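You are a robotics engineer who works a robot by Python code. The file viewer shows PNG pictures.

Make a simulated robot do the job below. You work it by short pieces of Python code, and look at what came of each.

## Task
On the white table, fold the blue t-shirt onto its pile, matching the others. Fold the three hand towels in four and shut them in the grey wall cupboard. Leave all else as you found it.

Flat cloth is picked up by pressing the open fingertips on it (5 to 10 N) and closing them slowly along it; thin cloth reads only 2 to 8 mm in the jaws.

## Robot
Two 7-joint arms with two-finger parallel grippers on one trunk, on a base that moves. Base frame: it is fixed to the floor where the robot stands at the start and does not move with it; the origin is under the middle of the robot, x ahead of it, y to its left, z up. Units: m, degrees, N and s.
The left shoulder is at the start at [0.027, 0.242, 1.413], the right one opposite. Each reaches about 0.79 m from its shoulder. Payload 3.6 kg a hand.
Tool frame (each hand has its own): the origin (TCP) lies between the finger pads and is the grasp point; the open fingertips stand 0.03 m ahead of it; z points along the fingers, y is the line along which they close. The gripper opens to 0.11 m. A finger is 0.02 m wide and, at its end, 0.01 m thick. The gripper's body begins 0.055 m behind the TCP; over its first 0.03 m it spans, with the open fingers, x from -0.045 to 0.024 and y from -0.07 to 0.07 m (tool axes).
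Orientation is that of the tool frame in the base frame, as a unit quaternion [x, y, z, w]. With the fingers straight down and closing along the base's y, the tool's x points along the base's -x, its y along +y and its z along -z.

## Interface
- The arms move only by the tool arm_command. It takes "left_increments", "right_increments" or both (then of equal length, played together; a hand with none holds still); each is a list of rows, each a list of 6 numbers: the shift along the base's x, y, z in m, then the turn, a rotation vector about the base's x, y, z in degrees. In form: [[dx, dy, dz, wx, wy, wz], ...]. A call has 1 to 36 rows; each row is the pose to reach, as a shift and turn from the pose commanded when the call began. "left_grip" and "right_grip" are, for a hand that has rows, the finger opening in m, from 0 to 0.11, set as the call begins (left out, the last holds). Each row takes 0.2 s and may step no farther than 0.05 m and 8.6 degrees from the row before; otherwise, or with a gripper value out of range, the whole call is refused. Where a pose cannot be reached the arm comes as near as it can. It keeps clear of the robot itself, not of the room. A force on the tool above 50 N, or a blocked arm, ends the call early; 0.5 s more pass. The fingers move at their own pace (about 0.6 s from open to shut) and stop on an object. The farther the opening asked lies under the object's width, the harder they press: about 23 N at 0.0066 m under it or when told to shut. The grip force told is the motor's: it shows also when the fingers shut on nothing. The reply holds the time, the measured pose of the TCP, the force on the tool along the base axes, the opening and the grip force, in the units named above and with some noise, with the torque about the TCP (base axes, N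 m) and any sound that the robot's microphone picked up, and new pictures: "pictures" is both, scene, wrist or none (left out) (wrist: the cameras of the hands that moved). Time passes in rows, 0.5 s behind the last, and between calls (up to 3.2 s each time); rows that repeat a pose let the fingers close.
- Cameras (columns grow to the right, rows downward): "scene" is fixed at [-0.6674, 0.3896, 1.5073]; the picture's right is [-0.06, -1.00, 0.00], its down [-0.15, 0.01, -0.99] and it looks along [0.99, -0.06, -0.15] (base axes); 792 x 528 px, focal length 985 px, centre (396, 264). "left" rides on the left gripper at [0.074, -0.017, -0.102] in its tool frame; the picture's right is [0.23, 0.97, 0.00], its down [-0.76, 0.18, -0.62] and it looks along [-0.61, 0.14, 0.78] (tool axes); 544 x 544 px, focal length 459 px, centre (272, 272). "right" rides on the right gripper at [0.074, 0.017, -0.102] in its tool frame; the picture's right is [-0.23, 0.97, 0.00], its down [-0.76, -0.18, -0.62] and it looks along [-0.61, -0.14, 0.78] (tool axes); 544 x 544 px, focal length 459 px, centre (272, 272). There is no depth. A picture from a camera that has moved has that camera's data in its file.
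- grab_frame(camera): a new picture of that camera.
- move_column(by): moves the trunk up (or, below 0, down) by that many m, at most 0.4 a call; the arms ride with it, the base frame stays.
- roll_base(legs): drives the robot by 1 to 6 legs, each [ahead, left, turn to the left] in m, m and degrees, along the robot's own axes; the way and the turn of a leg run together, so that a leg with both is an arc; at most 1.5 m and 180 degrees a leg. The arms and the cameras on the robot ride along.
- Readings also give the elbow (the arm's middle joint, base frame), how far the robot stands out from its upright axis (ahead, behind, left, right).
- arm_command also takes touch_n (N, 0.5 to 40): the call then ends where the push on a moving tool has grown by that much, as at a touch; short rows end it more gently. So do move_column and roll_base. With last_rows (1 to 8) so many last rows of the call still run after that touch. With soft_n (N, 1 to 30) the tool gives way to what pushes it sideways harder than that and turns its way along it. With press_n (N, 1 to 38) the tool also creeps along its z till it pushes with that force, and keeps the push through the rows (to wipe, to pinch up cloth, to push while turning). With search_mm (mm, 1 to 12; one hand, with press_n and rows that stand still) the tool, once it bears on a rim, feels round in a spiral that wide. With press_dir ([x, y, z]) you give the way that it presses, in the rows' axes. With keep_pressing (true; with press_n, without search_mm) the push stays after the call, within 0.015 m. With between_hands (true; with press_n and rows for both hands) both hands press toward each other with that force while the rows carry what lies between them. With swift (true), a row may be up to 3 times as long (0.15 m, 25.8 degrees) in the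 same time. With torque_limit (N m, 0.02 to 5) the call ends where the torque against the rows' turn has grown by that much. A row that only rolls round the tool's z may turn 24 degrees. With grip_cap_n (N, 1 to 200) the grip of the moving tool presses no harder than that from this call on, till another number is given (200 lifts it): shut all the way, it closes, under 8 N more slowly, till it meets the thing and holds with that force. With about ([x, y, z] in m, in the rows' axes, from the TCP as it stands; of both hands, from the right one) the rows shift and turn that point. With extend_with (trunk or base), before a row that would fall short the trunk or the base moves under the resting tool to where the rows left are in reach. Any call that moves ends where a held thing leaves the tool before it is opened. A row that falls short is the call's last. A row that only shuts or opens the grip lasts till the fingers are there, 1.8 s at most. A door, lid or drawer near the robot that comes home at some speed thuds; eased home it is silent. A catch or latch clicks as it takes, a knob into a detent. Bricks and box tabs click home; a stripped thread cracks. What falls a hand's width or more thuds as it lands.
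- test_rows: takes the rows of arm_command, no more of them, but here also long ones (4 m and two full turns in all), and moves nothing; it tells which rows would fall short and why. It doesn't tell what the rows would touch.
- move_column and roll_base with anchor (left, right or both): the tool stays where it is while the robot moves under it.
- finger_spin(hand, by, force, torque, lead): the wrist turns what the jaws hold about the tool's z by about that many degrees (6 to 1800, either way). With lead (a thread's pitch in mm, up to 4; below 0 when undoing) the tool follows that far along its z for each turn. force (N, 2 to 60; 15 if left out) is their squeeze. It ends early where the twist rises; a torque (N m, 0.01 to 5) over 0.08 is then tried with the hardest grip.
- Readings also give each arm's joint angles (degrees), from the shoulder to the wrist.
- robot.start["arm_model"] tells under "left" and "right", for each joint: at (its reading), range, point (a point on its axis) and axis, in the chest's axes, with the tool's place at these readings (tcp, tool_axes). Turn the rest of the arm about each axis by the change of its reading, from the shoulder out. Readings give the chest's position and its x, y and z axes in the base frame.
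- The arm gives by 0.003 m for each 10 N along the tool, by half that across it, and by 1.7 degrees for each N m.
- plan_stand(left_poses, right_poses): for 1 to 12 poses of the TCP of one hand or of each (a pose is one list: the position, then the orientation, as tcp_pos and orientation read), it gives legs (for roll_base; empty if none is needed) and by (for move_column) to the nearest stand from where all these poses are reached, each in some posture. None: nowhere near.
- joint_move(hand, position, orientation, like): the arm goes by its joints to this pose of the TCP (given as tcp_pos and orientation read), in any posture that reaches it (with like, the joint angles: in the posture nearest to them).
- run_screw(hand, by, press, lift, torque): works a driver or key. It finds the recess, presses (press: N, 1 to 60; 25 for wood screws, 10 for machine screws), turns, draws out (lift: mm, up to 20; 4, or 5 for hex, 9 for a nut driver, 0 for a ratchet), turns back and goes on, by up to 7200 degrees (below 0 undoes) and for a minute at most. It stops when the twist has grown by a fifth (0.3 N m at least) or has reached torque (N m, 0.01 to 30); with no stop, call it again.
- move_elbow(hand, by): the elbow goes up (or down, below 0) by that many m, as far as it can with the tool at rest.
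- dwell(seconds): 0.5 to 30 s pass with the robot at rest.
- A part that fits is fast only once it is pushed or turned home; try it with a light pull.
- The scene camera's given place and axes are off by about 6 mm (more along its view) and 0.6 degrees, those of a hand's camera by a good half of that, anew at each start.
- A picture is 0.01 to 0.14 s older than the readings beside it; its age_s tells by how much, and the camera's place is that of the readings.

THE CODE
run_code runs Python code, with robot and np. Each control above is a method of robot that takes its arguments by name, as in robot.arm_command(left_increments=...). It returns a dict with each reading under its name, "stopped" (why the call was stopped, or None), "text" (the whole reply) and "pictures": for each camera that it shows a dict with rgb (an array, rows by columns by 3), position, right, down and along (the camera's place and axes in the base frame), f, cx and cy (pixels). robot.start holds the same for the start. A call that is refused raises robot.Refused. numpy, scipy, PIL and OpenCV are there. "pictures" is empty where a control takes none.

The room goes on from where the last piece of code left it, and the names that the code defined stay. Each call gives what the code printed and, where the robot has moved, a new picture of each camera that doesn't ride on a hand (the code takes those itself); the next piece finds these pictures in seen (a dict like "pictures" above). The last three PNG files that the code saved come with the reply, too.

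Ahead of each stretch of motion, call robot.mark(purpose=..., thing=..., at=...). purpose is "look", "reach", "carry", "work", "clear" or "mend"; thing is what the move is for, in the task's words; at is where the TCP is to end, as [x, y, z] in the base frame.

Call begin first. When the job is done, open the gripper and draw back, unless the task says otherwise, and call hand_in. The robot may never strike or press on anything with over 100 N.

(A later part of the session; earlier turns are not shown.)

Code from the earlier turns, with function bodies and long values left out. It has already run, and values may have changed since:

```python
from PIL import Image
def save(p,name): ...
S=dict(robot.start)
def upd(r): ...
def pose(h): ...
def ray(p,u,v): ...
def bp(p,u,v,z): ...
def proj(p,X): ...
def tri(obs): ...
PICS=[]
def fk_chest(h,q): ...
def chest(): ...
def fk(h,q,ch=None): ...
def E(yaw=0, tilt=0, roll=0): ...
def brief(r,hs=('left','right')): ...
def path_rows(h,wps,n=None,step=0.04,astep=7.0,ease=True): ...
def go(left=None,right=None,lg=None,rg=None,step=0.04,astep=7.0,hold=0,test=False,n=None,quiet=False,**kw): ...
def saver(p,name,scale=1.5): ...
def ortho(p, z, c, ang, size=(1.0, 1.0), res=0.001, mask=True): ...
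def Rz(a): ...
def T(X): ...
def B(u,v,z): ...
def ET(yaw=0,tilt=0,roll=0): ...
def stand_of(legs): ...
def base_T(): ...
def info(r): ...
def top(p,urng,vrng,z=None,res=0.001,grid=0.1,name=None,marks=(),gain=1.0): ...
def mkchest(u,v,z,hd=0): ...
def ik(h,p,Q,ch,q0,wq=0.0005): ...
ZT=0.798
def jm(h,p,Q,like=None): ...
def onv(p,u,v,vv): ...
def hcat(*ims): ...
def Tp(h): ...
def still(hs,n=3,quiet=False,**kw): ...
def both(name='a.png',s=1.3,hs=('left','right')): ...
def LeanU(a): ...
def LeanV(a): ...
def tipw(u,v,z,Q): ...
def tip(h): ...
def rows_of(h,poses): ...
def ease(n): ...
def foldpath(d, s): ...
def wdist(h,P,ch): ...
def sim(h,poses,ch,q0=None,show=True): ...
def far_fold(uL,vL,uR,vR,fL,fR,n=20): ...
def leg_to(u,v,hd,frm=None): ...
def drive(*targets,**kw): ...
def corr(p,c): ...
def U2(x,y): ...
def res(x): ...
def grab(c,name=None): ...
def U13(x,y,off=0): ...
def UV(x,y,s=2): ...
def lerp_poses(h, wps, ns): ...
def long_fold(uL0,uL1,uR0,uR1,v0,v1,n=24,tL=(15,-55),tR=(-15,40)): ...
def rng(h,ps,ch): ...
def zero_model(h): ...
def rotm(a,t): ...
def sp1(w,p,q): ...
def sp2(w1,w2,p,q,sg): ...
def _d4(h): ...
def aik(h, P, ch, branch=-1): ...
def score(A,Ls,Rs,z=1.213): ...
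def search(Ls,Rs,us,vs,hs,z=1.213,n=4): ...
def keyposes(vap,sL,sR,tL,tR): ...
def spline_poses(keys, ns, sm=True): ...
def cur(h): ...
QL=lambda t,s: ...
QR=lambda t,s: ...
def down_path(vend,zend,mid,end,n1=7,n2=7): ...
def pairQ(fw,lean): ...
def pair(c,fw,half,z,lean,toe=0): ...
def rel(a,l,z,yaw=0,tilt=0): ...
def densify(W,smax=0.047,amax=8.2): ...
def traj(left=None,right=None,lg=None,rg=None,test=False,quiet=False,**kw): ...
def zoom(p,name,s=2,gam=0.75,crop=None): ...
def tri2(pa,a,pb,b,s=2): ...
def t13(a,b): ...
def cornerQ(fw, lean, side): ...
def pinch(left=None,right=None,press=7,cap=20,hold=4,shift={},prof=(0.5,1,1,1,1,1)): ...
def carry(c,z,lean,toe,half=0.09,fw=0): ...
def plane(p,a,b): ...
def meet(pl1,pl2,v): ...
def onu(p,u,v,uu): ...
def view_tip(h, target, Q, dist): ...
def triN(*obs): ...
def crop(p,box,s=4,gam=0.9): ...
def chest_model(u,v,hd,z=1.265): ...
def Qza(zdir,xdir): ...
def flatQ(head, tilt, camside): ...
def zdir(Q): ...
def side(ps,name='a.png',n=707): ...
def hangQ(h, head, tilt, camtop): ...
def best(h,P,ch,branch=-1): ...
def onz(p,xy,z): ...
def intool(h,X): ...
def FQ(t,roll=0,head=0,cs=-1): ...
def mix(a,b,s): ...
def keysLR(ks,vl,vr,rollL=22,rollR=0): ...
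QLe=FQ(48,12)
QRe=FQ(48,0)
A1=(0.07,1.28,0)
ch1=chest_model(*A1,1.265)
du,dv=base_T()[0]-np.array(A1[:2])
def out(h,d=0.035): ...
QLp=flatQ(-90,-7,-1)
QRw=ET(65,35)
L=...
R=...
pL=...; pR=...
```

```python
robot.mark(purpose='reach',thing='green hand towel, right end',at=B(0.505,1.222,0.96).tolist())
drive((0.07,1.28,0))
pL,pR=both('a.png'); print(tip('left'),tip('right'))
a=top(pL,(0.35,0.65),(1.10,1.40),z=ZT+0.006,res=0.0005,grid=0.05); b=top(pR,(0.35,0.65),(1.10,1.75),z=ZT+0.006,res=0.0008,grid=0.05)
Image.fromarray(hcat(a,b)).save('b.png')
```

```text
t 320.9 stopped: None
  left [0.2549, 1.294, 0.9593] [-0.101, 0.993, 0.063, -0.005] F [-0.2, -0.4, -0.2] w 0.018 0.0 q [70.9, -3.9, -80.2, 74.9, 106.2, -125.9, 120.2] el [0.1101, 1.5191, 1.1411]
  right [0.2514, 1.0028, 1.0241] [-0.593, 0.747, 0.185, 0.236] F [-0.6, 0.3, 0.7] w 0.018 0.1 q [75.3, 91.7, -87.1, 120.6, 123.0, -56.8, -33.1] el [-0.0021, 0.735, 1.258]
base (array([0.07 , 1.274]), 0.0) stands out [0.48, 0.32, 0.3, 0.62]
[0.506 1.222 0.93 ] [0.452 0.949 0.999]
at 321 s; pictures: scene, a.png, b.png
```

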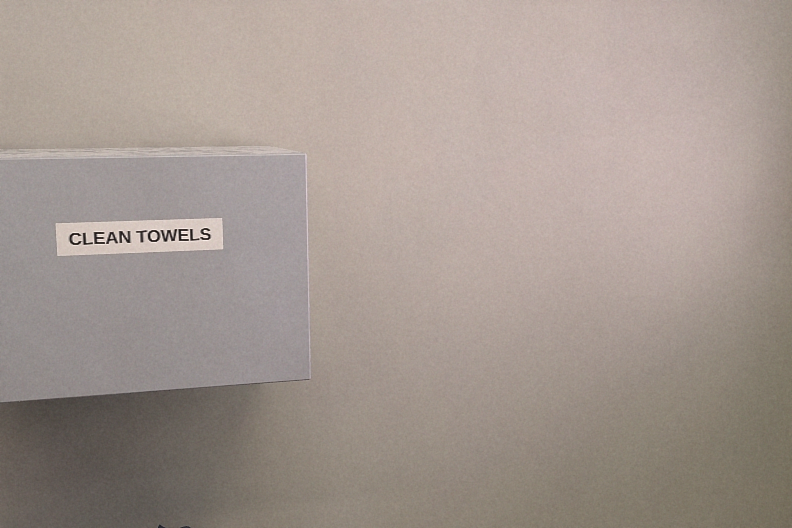

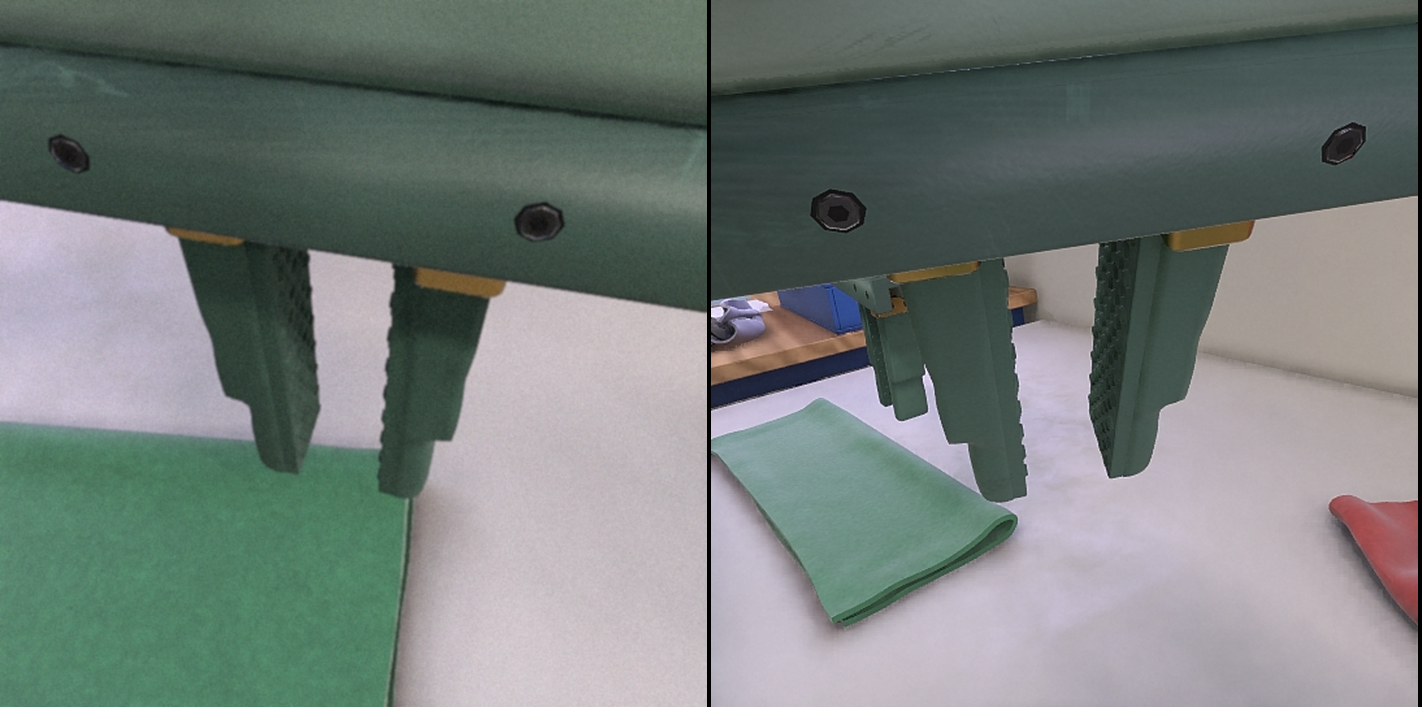

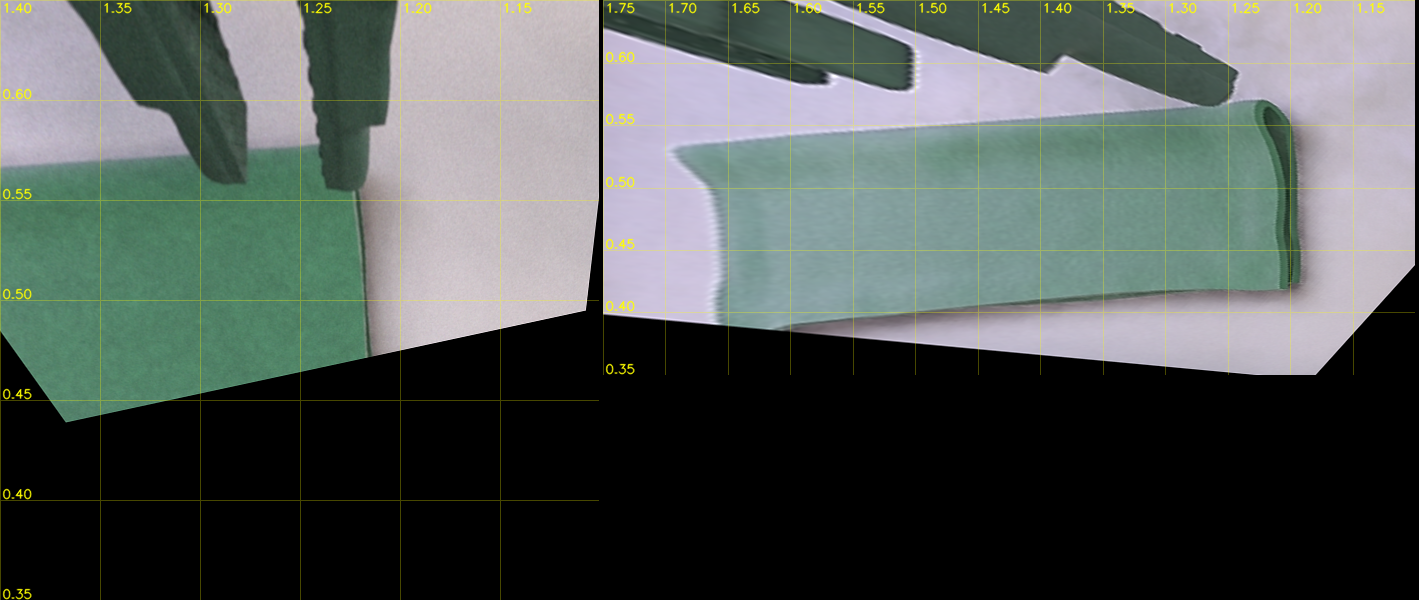

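```python
Qp=flatQ(-86,-9,-1)
P0=tipw(0.502,1.235,0.815,Qp); P1=tipw(0.502,1.236,0.806,Qp)
robot.mark(purpose='reach',thing='green hand towel, right end',at=P1[0].tolist())
if traj(left=lerp_poses('left',[P0],[5]),test=True):
    traj(left=lerp_poses('left',[P0],[5]),lg=0.046,quiet=True)
    pL,pR=both('a.png')
```

```text
5 every row is in reach
at 322 s; pictures: scene, a.png
```

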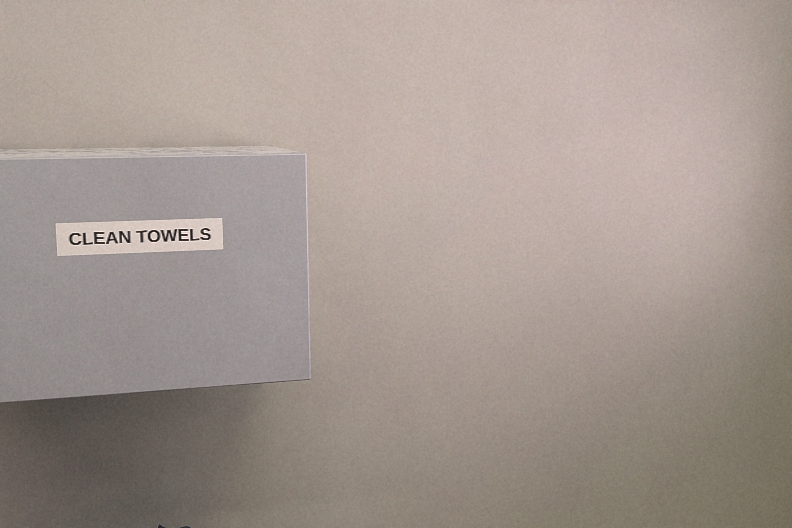

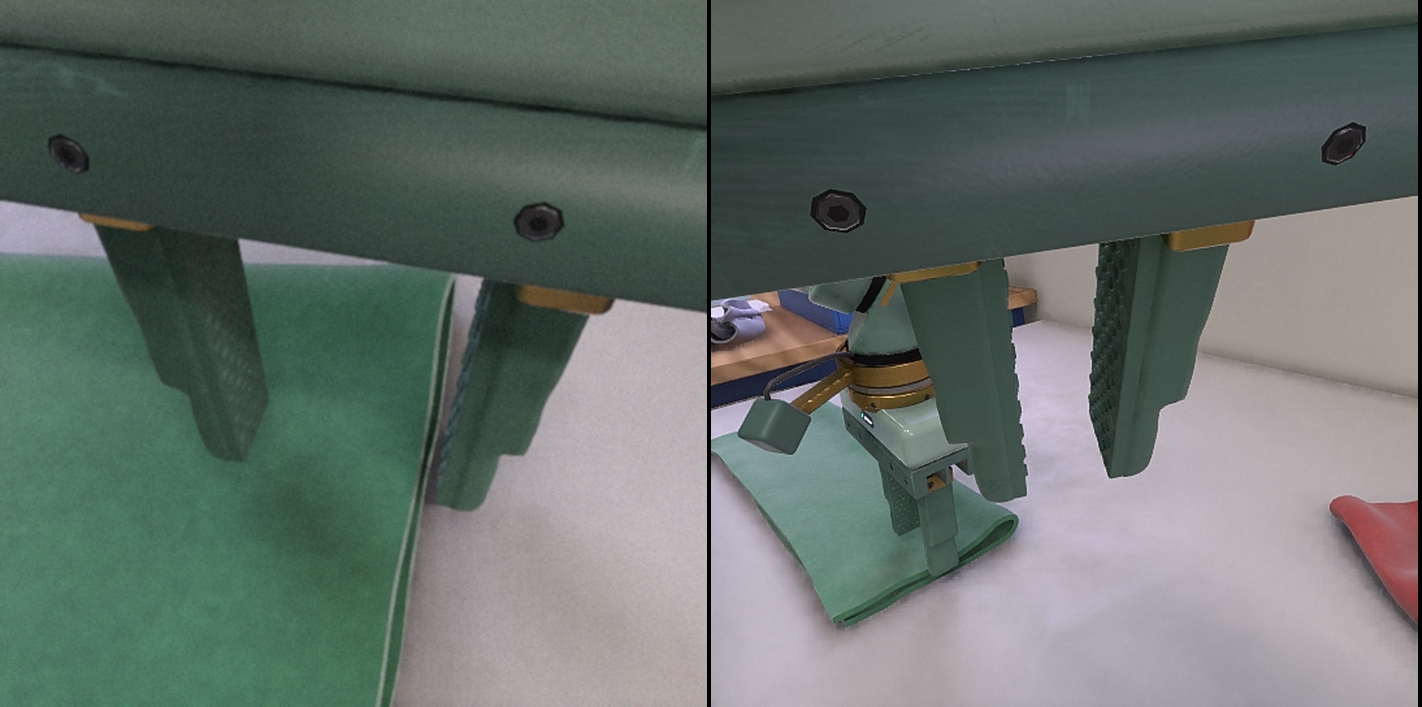

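```python
pinch(left=tipw(0.502,1.2345,0.806,Qp),press=6,cap=20)
pL,pR=both('a.png')
```

```text
pressed [('left', array([0.502, 1.235, 0.802]), [-1.8, 1.5, 7.0])]
closed [('left', array([0.502, 1.236, 0.802]), 0.0113, [-0.7, -0.1, 6.2])] None
at 326 s; pictures: scene, a.png
```

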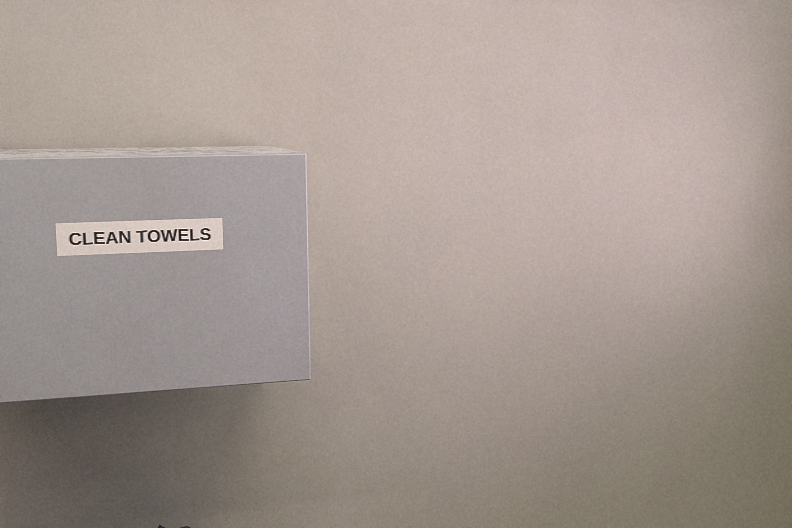

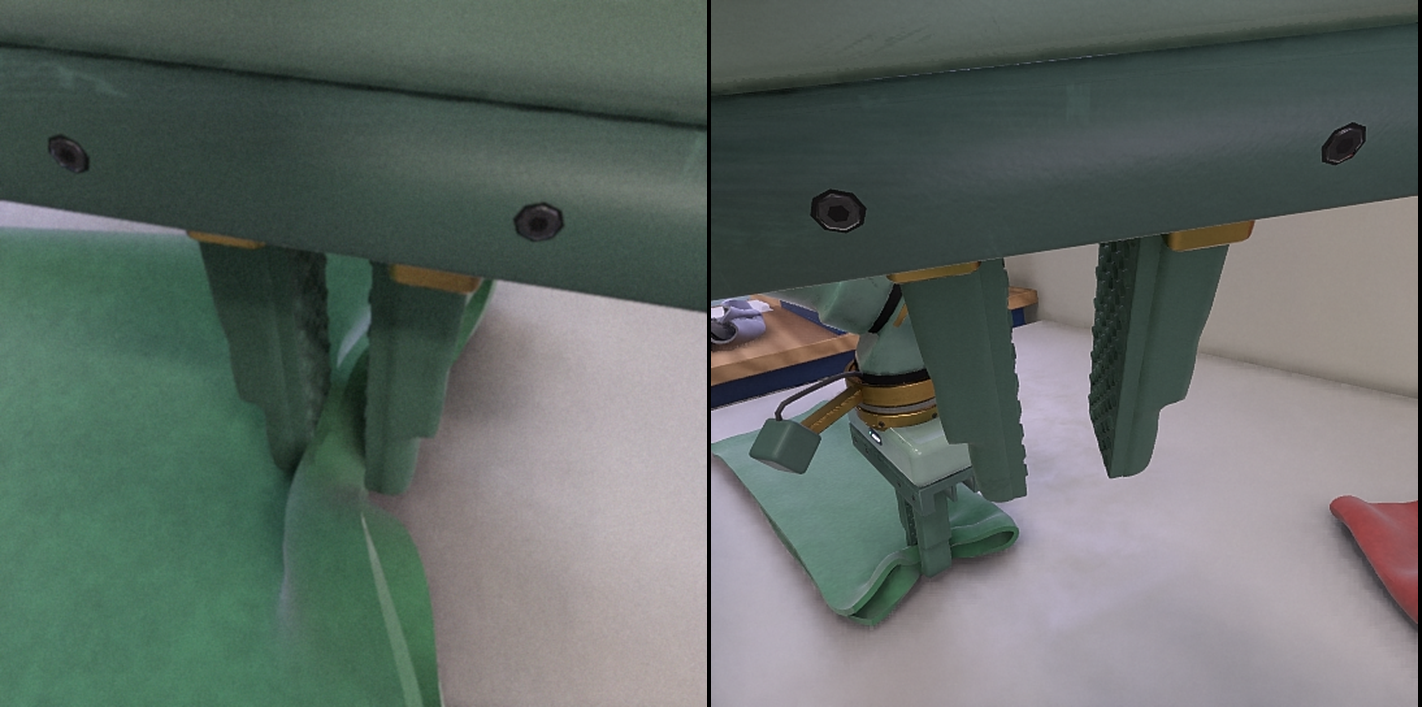

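```python
def FV(t): return flatQ(-86,t,-1)
K=[cur('left'),((0.500,1.262,0.835),FV(-9)),((0.492,1.385,0.955),FV(-3)),((0.488,1.435,0.985),FV(0)),((0.485,1.485,0.952),FV(8))]
L=spline_poses(K,[3,7,3,3])
if traj(left=L,test=True):
    robot.mark(purpose='work',thing='green hand towel: second fold',at=tipw(0.476,1.63,0.825,FV(45))[0].tolist())
    traj(left=L); pL,pR=both('a.png')
```

```text
17 every row is in reach
t 330.0 stopped: None
  left [0.1806, 1.5555, 0.9795] [-0.135, 0.988, -0.069, 0.012] F [-0.2, -0.1, -0.6] w 0.0104 15.9 q [57.2, 50.7, -61.6, 115.4, 107.2, -109.9, 97.3] el [-0.047, 1.7679, 1.141]
  ! left joints allow a turn about the tool's z of: [290.0, -80.0]
at 330 s; pictures: scene, a.png
```

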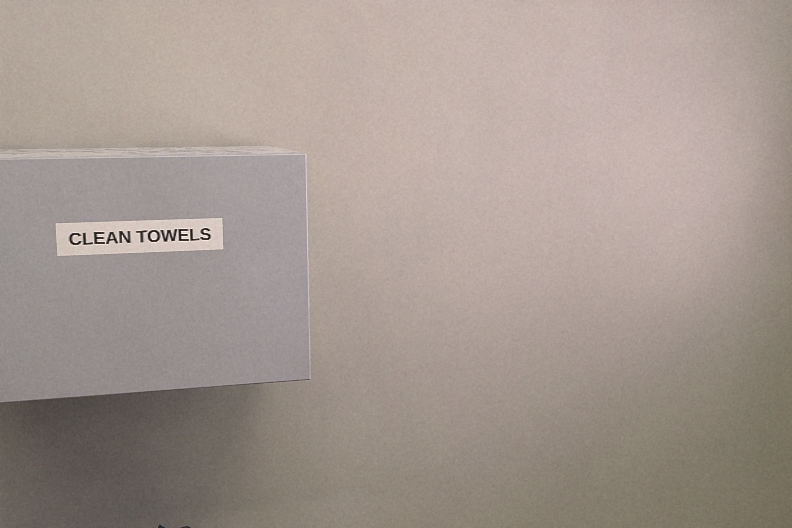

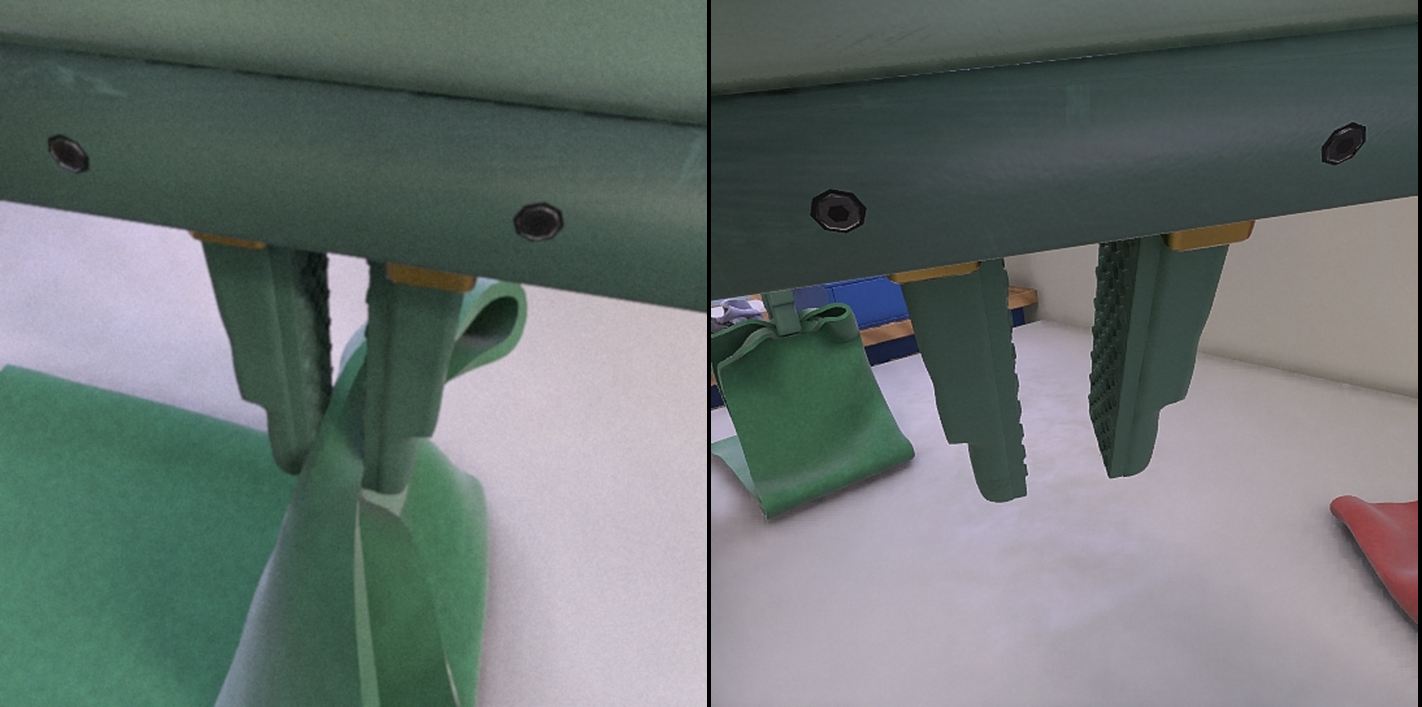

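```python
print('far left corner',T(bp(pL,*U13(6,367),ZT+0.012)))
print('fold',T(bp(pR,*U13(914,452,off=711),ZT+0.015)),T(bp(pR,*U13(767,515,off=711),ZT+0.012)))
L=spline_poses([cur('left'),((0.479,1.575,0.872),FV(25))],[7])
traj(left=L,quiet=True); pL,pR=both('a.png')
a=top(pL,(0.35,0.65),(1.40,1.75),z=ZT+0.006,res=0.0005,grid=0.05,name='b.png')
```

```text
far left corner [0.541 1.671 0.81 ]
fold [0.551 1.389 0.813] [0.41  1.382 0.81 ]
at 333 s; pictures: scene, a.png, b.png
```

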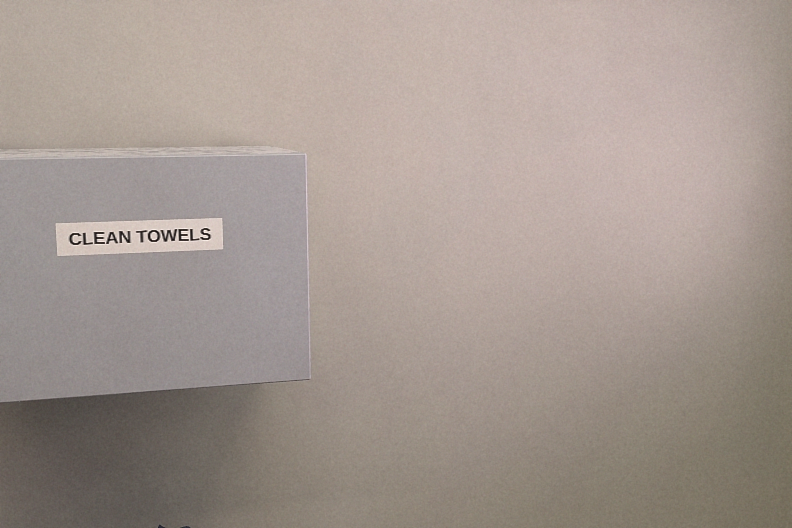

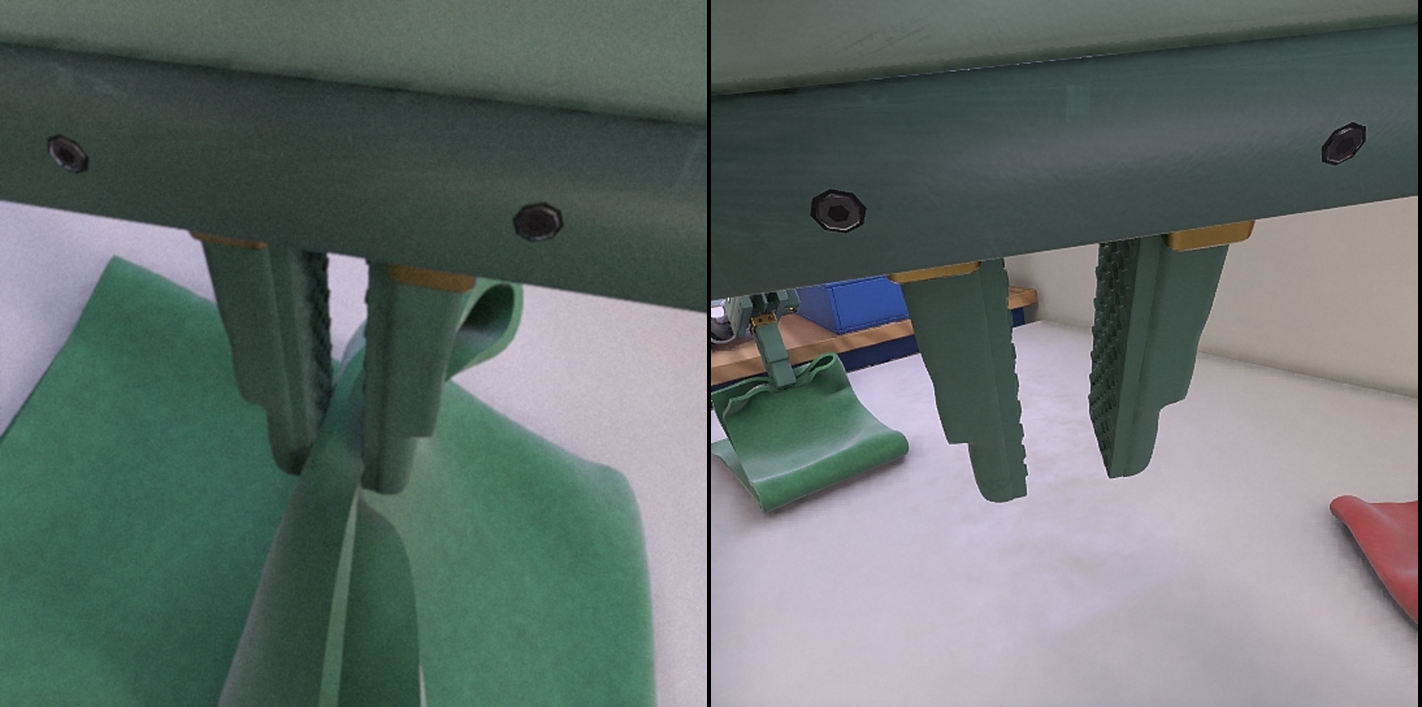

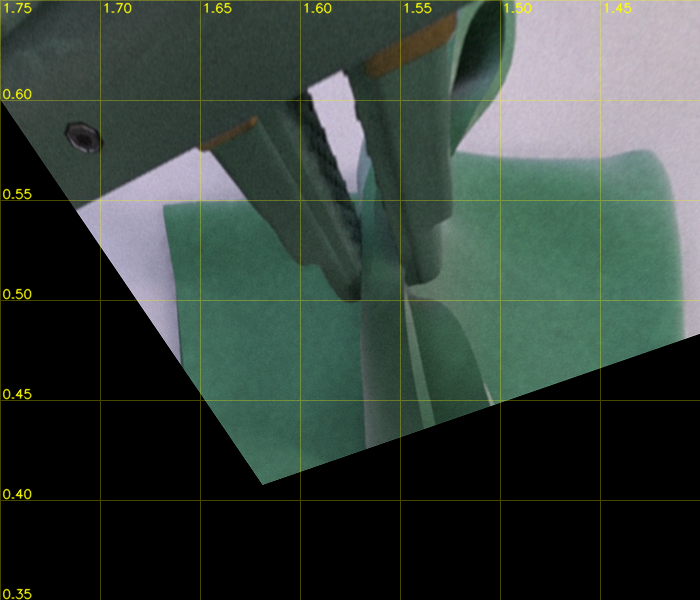

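```python
L=spline_poses([cur('left'),((0.474,1.610,0.858),FV(38)),((0.473,1.622,0.826),FV(48))],[3,3])
traj(left=L,quiet=True); pL,pR=both('a.png')
print(S['left_contact_force'])
```

```text
[1.6, 0.3, -0.7]
at 335 s; pictures: scene, a.png
```

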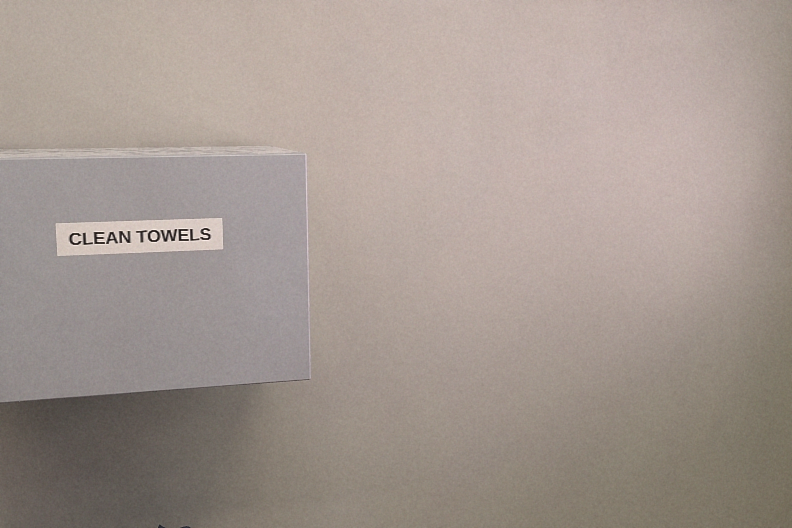

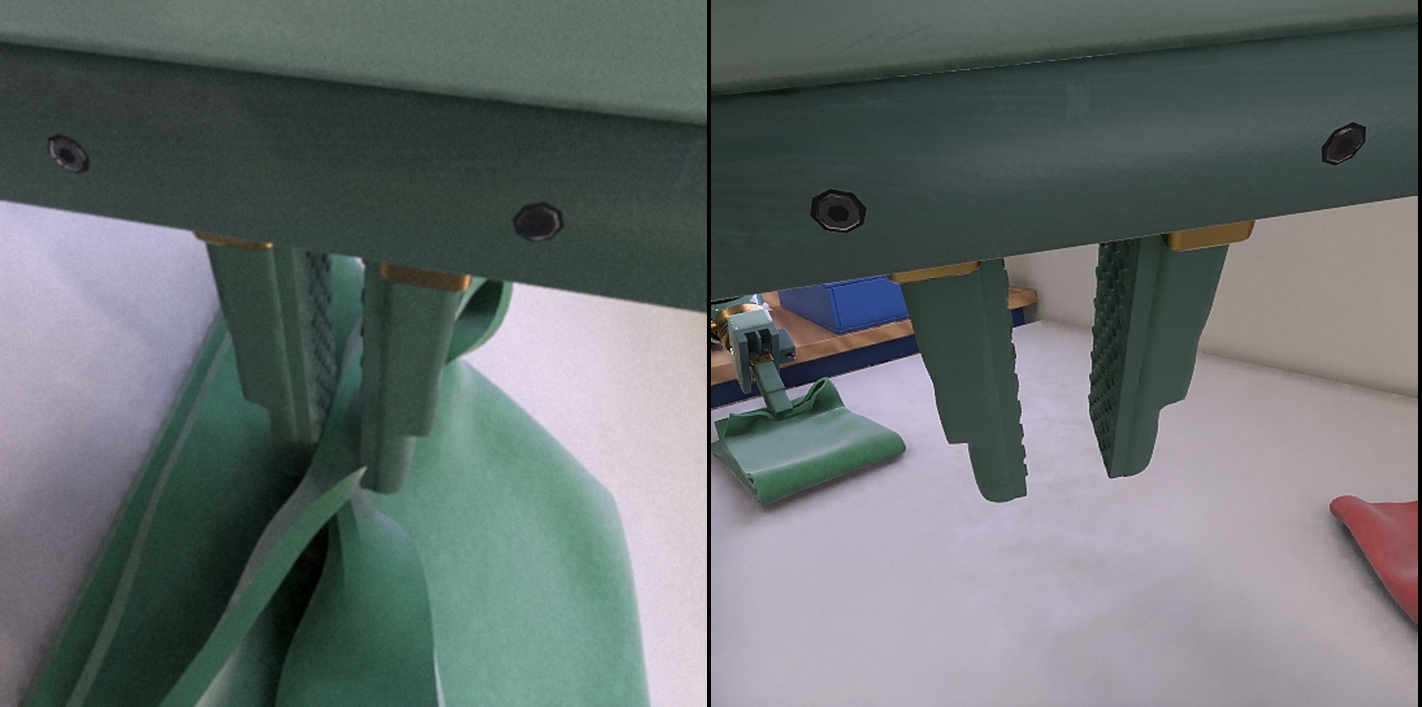

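```python
p,Q=cur('left')
L=spline_poses([cur('left'),(p+np.array([0,0,0.003]),Q),(p+np.array([0,0.04,0.018]),Q),((0.455,1.66,0.93),FV(28)),((0.44,1.56,1.02),ET(0,0))],[2,4,4,5])
if traj(left=L,test=True):
    robot.mark(purpose='clear',thing='green hand towel',at=L[-1][0].tolist())
    traj(left=L,lg=0.03,quiet=True); pL,pR=both('a.png')
    a=top(pL,(0.35,0.65),(1.35,1.75),z=ZT+0.012,res=0.0005,grid=0.05,name='b.png')
```

```text
16 every row is in reach
at 339 s; pictures: scene, a.png, b.png
```

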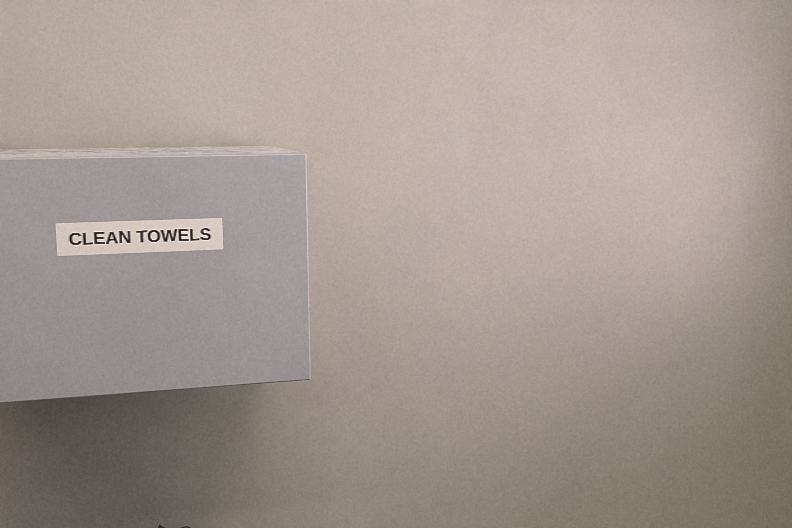

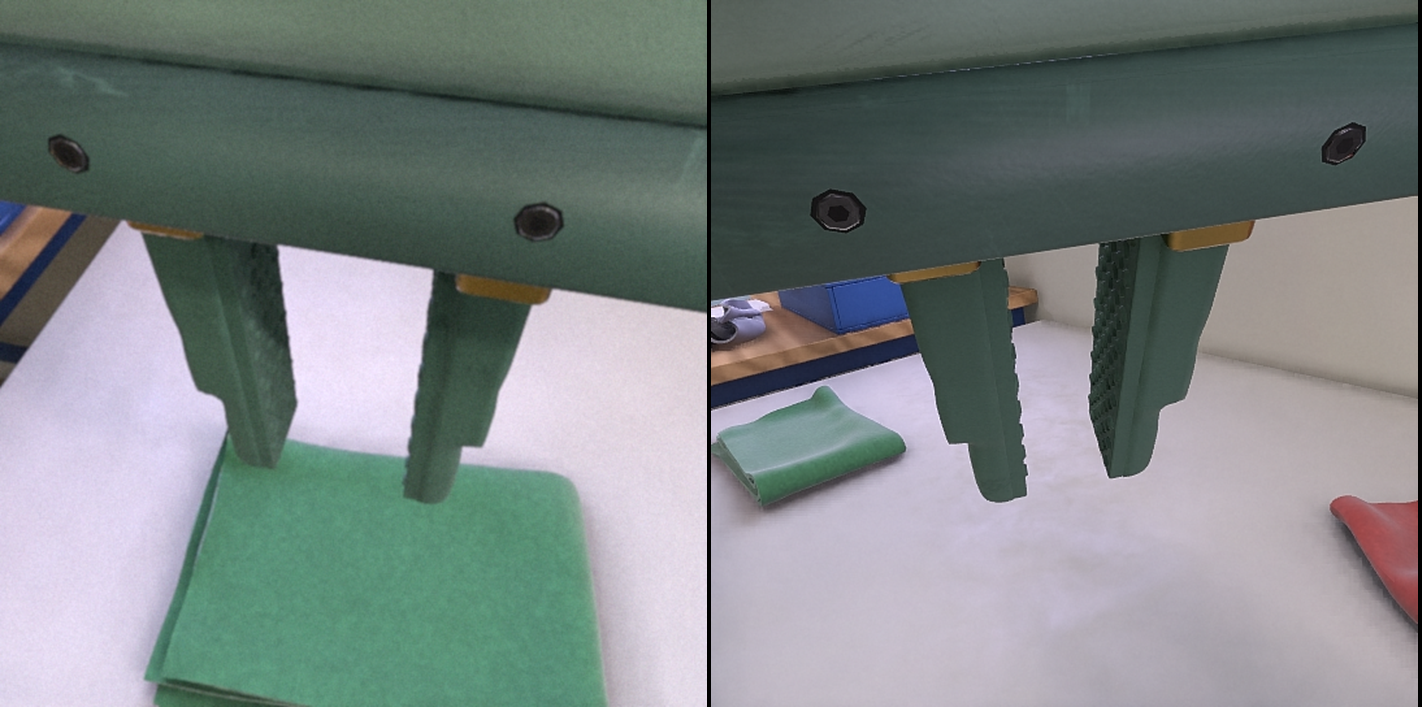

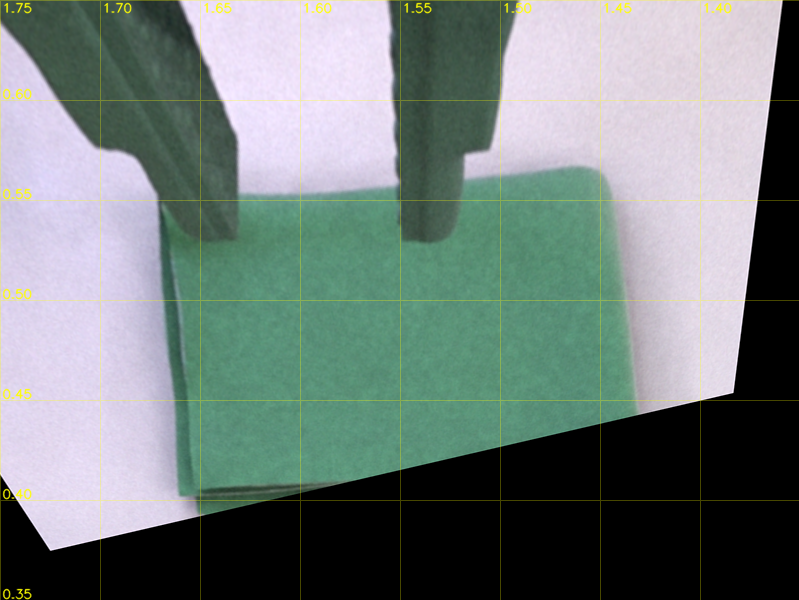

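```python
pGreen=pL
robot.mark(purpose='reach',thing='red hand towel',at=B(0.56,0.89,1.02).tolist())
drive((0.10,1.15,0))
pR0=grab('right')
P=tipw(0.575,0.89,0.99,ET(5,15))
R=lerp_poses('right',[P],[9])
if traj(right=R,test=True):
    traj(right=R,rg=0.09); pL,pR=both('a.png'); zoom(pR,'b.png')
```

```text
t 341.1 stopped: None
  left [0.1757, 1.5005, 1.0502] [-0.1, 0.995, -0.002, 0.001] F [0.1, 0.3, -0.2] w 0.0299 0.0 q [60.4, 63.4, -54.5, 127.2, 125.5, -127.1, 103.3] el [-0.04, 1.686, 1.186]
  right [0.3047, 0.8873, 1.0249] [-0.594, 0.746, 0.186, 0.236] F [-0.9, 0.4, 0.9] w 0.018 0.0 q [75.2, 91.6, -87.1, 120.5, 122.9, -56.7, -33.2] el [0.0529, 0.6192, 1.258]
base (array([0.1  , 1.153]), -0.1) stands out [0.42, 0.3, 0.58, 0.62]
9 every row is in reach
t 343.2 stopped: None
  right [0.3808, 0.9843, 1.0184] [-0.142, 0.981, 0.019, 0.129] F [-0.2, 0.3, 0.4] w 0.0896 0.1 q [84.3, 58.4, -88.6, 115.4, 96.5, -91.2, 81.4] el [0.202, 0.713, 1.2291]
  ! right joints allow a turn about the tool's z of: [90.0, -250.0]
at 343 s; pictures: scene, a.png, b.png
```

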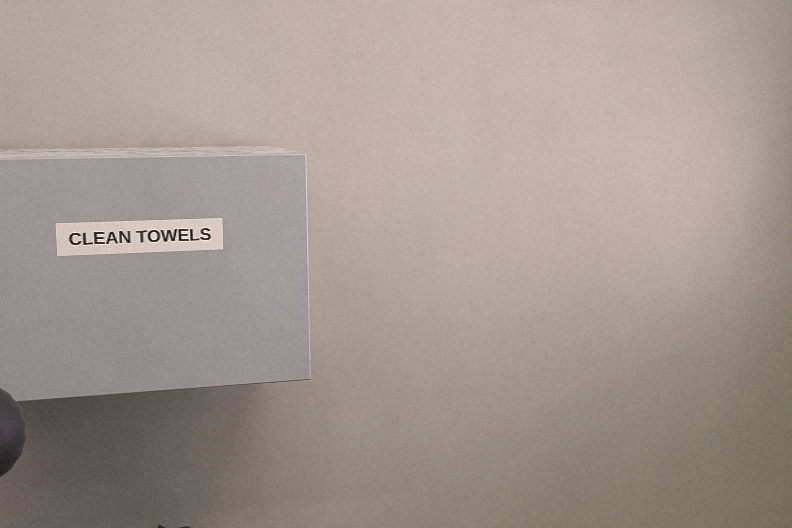

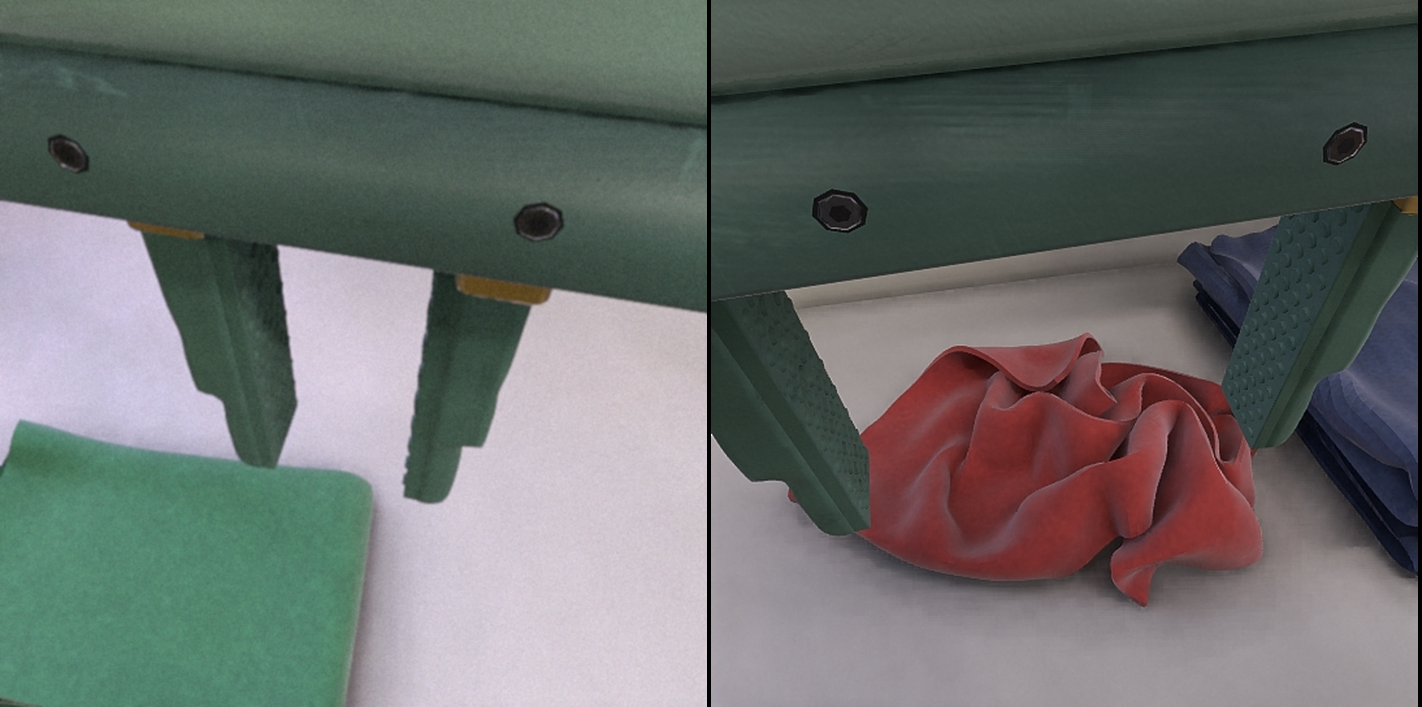

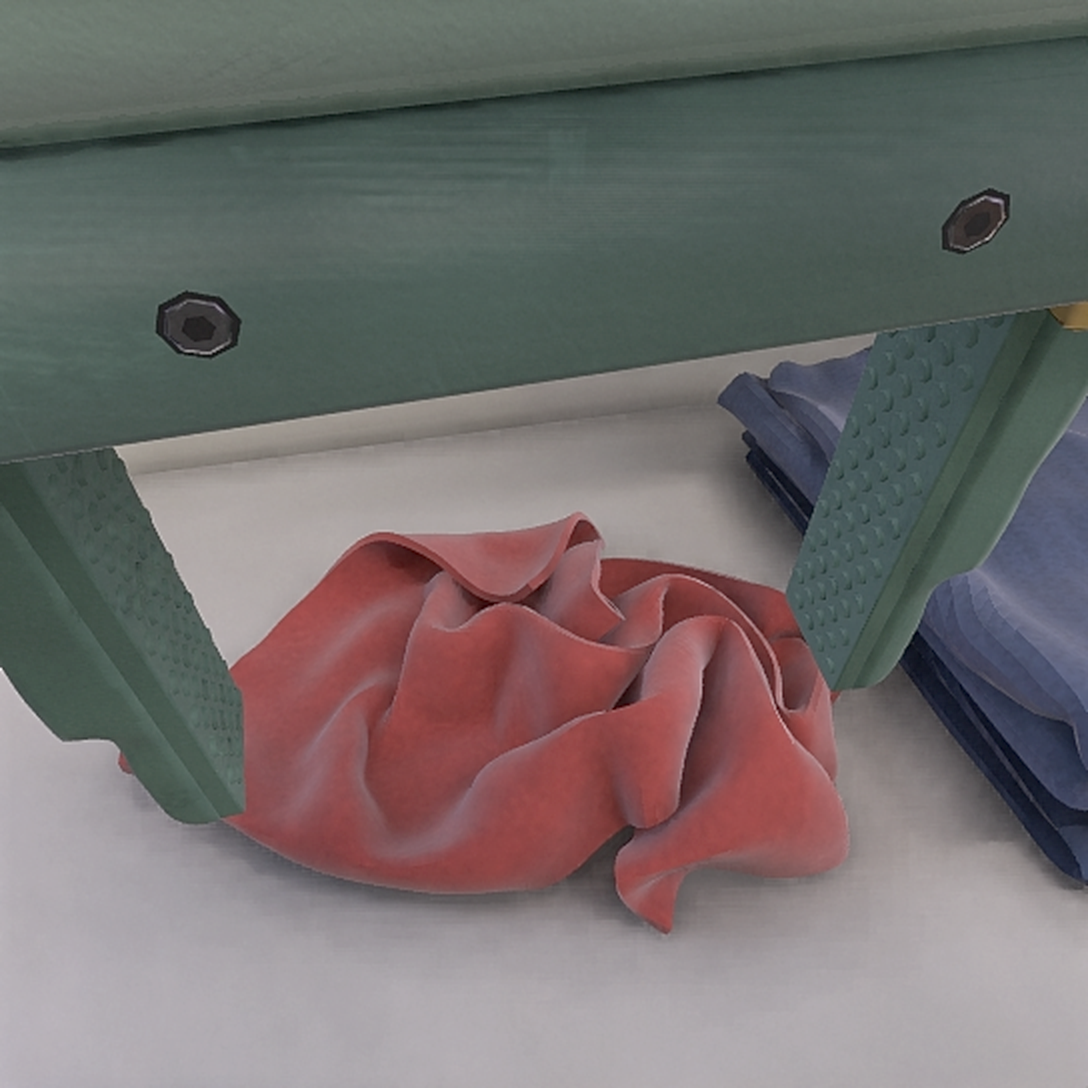

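```python
def crop(p,box,name=None,s=6,gam=0.7):
    # box in 2x rotated coords
    im=Image.fromarray(p['rgb']).rotate(180).crop([int(b/2) for b in box]); im=im.resize((im.width*s,im.height*s),Image.LANCZOS)
    a=np.clip(255*(np.array(im)/255.)**gam,0,255).astype(np.uint8)
    if name: Image.fromarray(a).save(name)
    return a
pRa=pR
crop(pR,(540,700,880,980),'a.png')
print(onz(pR,(668,933),ZT+0.003),onz(pR,(668,933),ZT+0.02))
def pix(p,X):
    u,v=proj(p,B(*X))[0]; return (round((543.75-u)*2-0.5),round((543.75-v)*2-0.5))
X=onz(pR,(668,933),ZT+0.003)
for p in PICS:
    if p['cam']=='scene': continue
    d=B(*X)-np.array(p['position'])
    if d@np.array(p['along'])>0 and np.linalg.norm(d)<0.75:
        x,y=pix(p,X)
        if 20<x<1070 and 430<y<1070: print(p['id'],p['cam'],(x,y),round(np.linalg.norm(d),2),np.round(T(p['position']),2))
```

```text
[0.639 0.849 0.801] [0.63  0.852 0.818]
Traceback (most recent call last):
  File "code128", line 14, in <module>
    if p['cam']=='scene': continue
       ~^^^^^^^
KeyError: 'cam'
at 343 s; pictures: a.png
```

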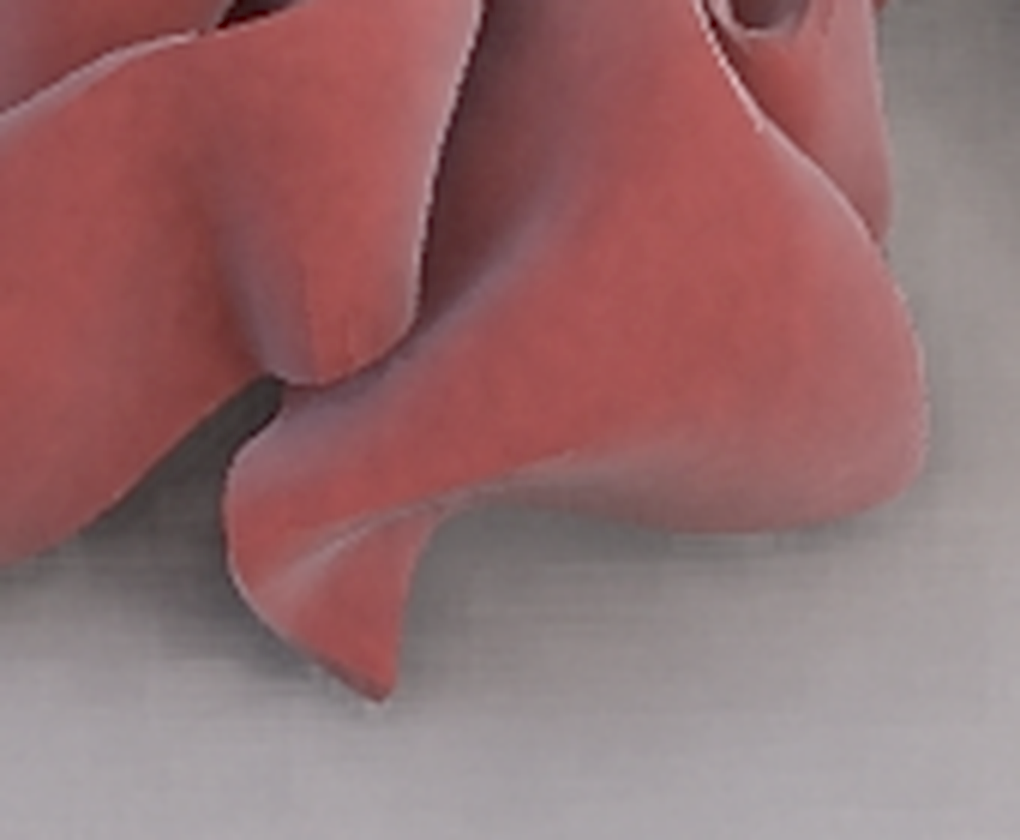

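```python
def views(X,maxd=0.8):
    o=[]
    for i,p in enumerate(PICS):
        if p['rgb'].shape[1]!=544: continue
        d=B(*X)-np.array(p['position'])
        if d@np.array(p['along'])>0 and np.linalg.norm(d)<maxd:
            x,y=pix(p,X)
            if 20<x<1070 and 430<y<1070: o.append((i,p.get('cam'),(x,y),round(float(np.linalg.norm(d)),2),np.round(T(p['position']),2).tolist()))
    return o
vs=views(X)
for o in vs: print(o)
```

```text
(20, None, (1014, 807), 0.56, [0.42, 1.07, 1.26])
(93, 'left', (204, 953), 0.52, [0.49, 0.99, 1.28])
(101, 'right', (783, 966), 0.48, [0.47, 0.53, 1.12])
(144, 'right', (958, 1045), 0.37, [0.41, 0.71, 1.06])
(146, 'right', (668, 933), 0.34, [0.47, 0.9, 1.09])
at 343 s; pictures: none, as the robot has not moved
```

```python
ims=[]
for i,c,(x,y),d,_ in vs[:4]:
    x0=min(max(x-130,0),1088-260); y0=min(max(y-150,0),1088-240); print(i,x0,y0)
    ims.append(crop(PICS[i],(x0,y0,x0+260,y0+240),s=5))
Image.fromarray(np.vstack([hcat(ims[0],ims[1]),hcat(ims[2],ims[3])])).save('a.png')
```

```text
20 828 657
93 74 803
101 653 816
144 828 848
at 343 s; pictures: a.png
```

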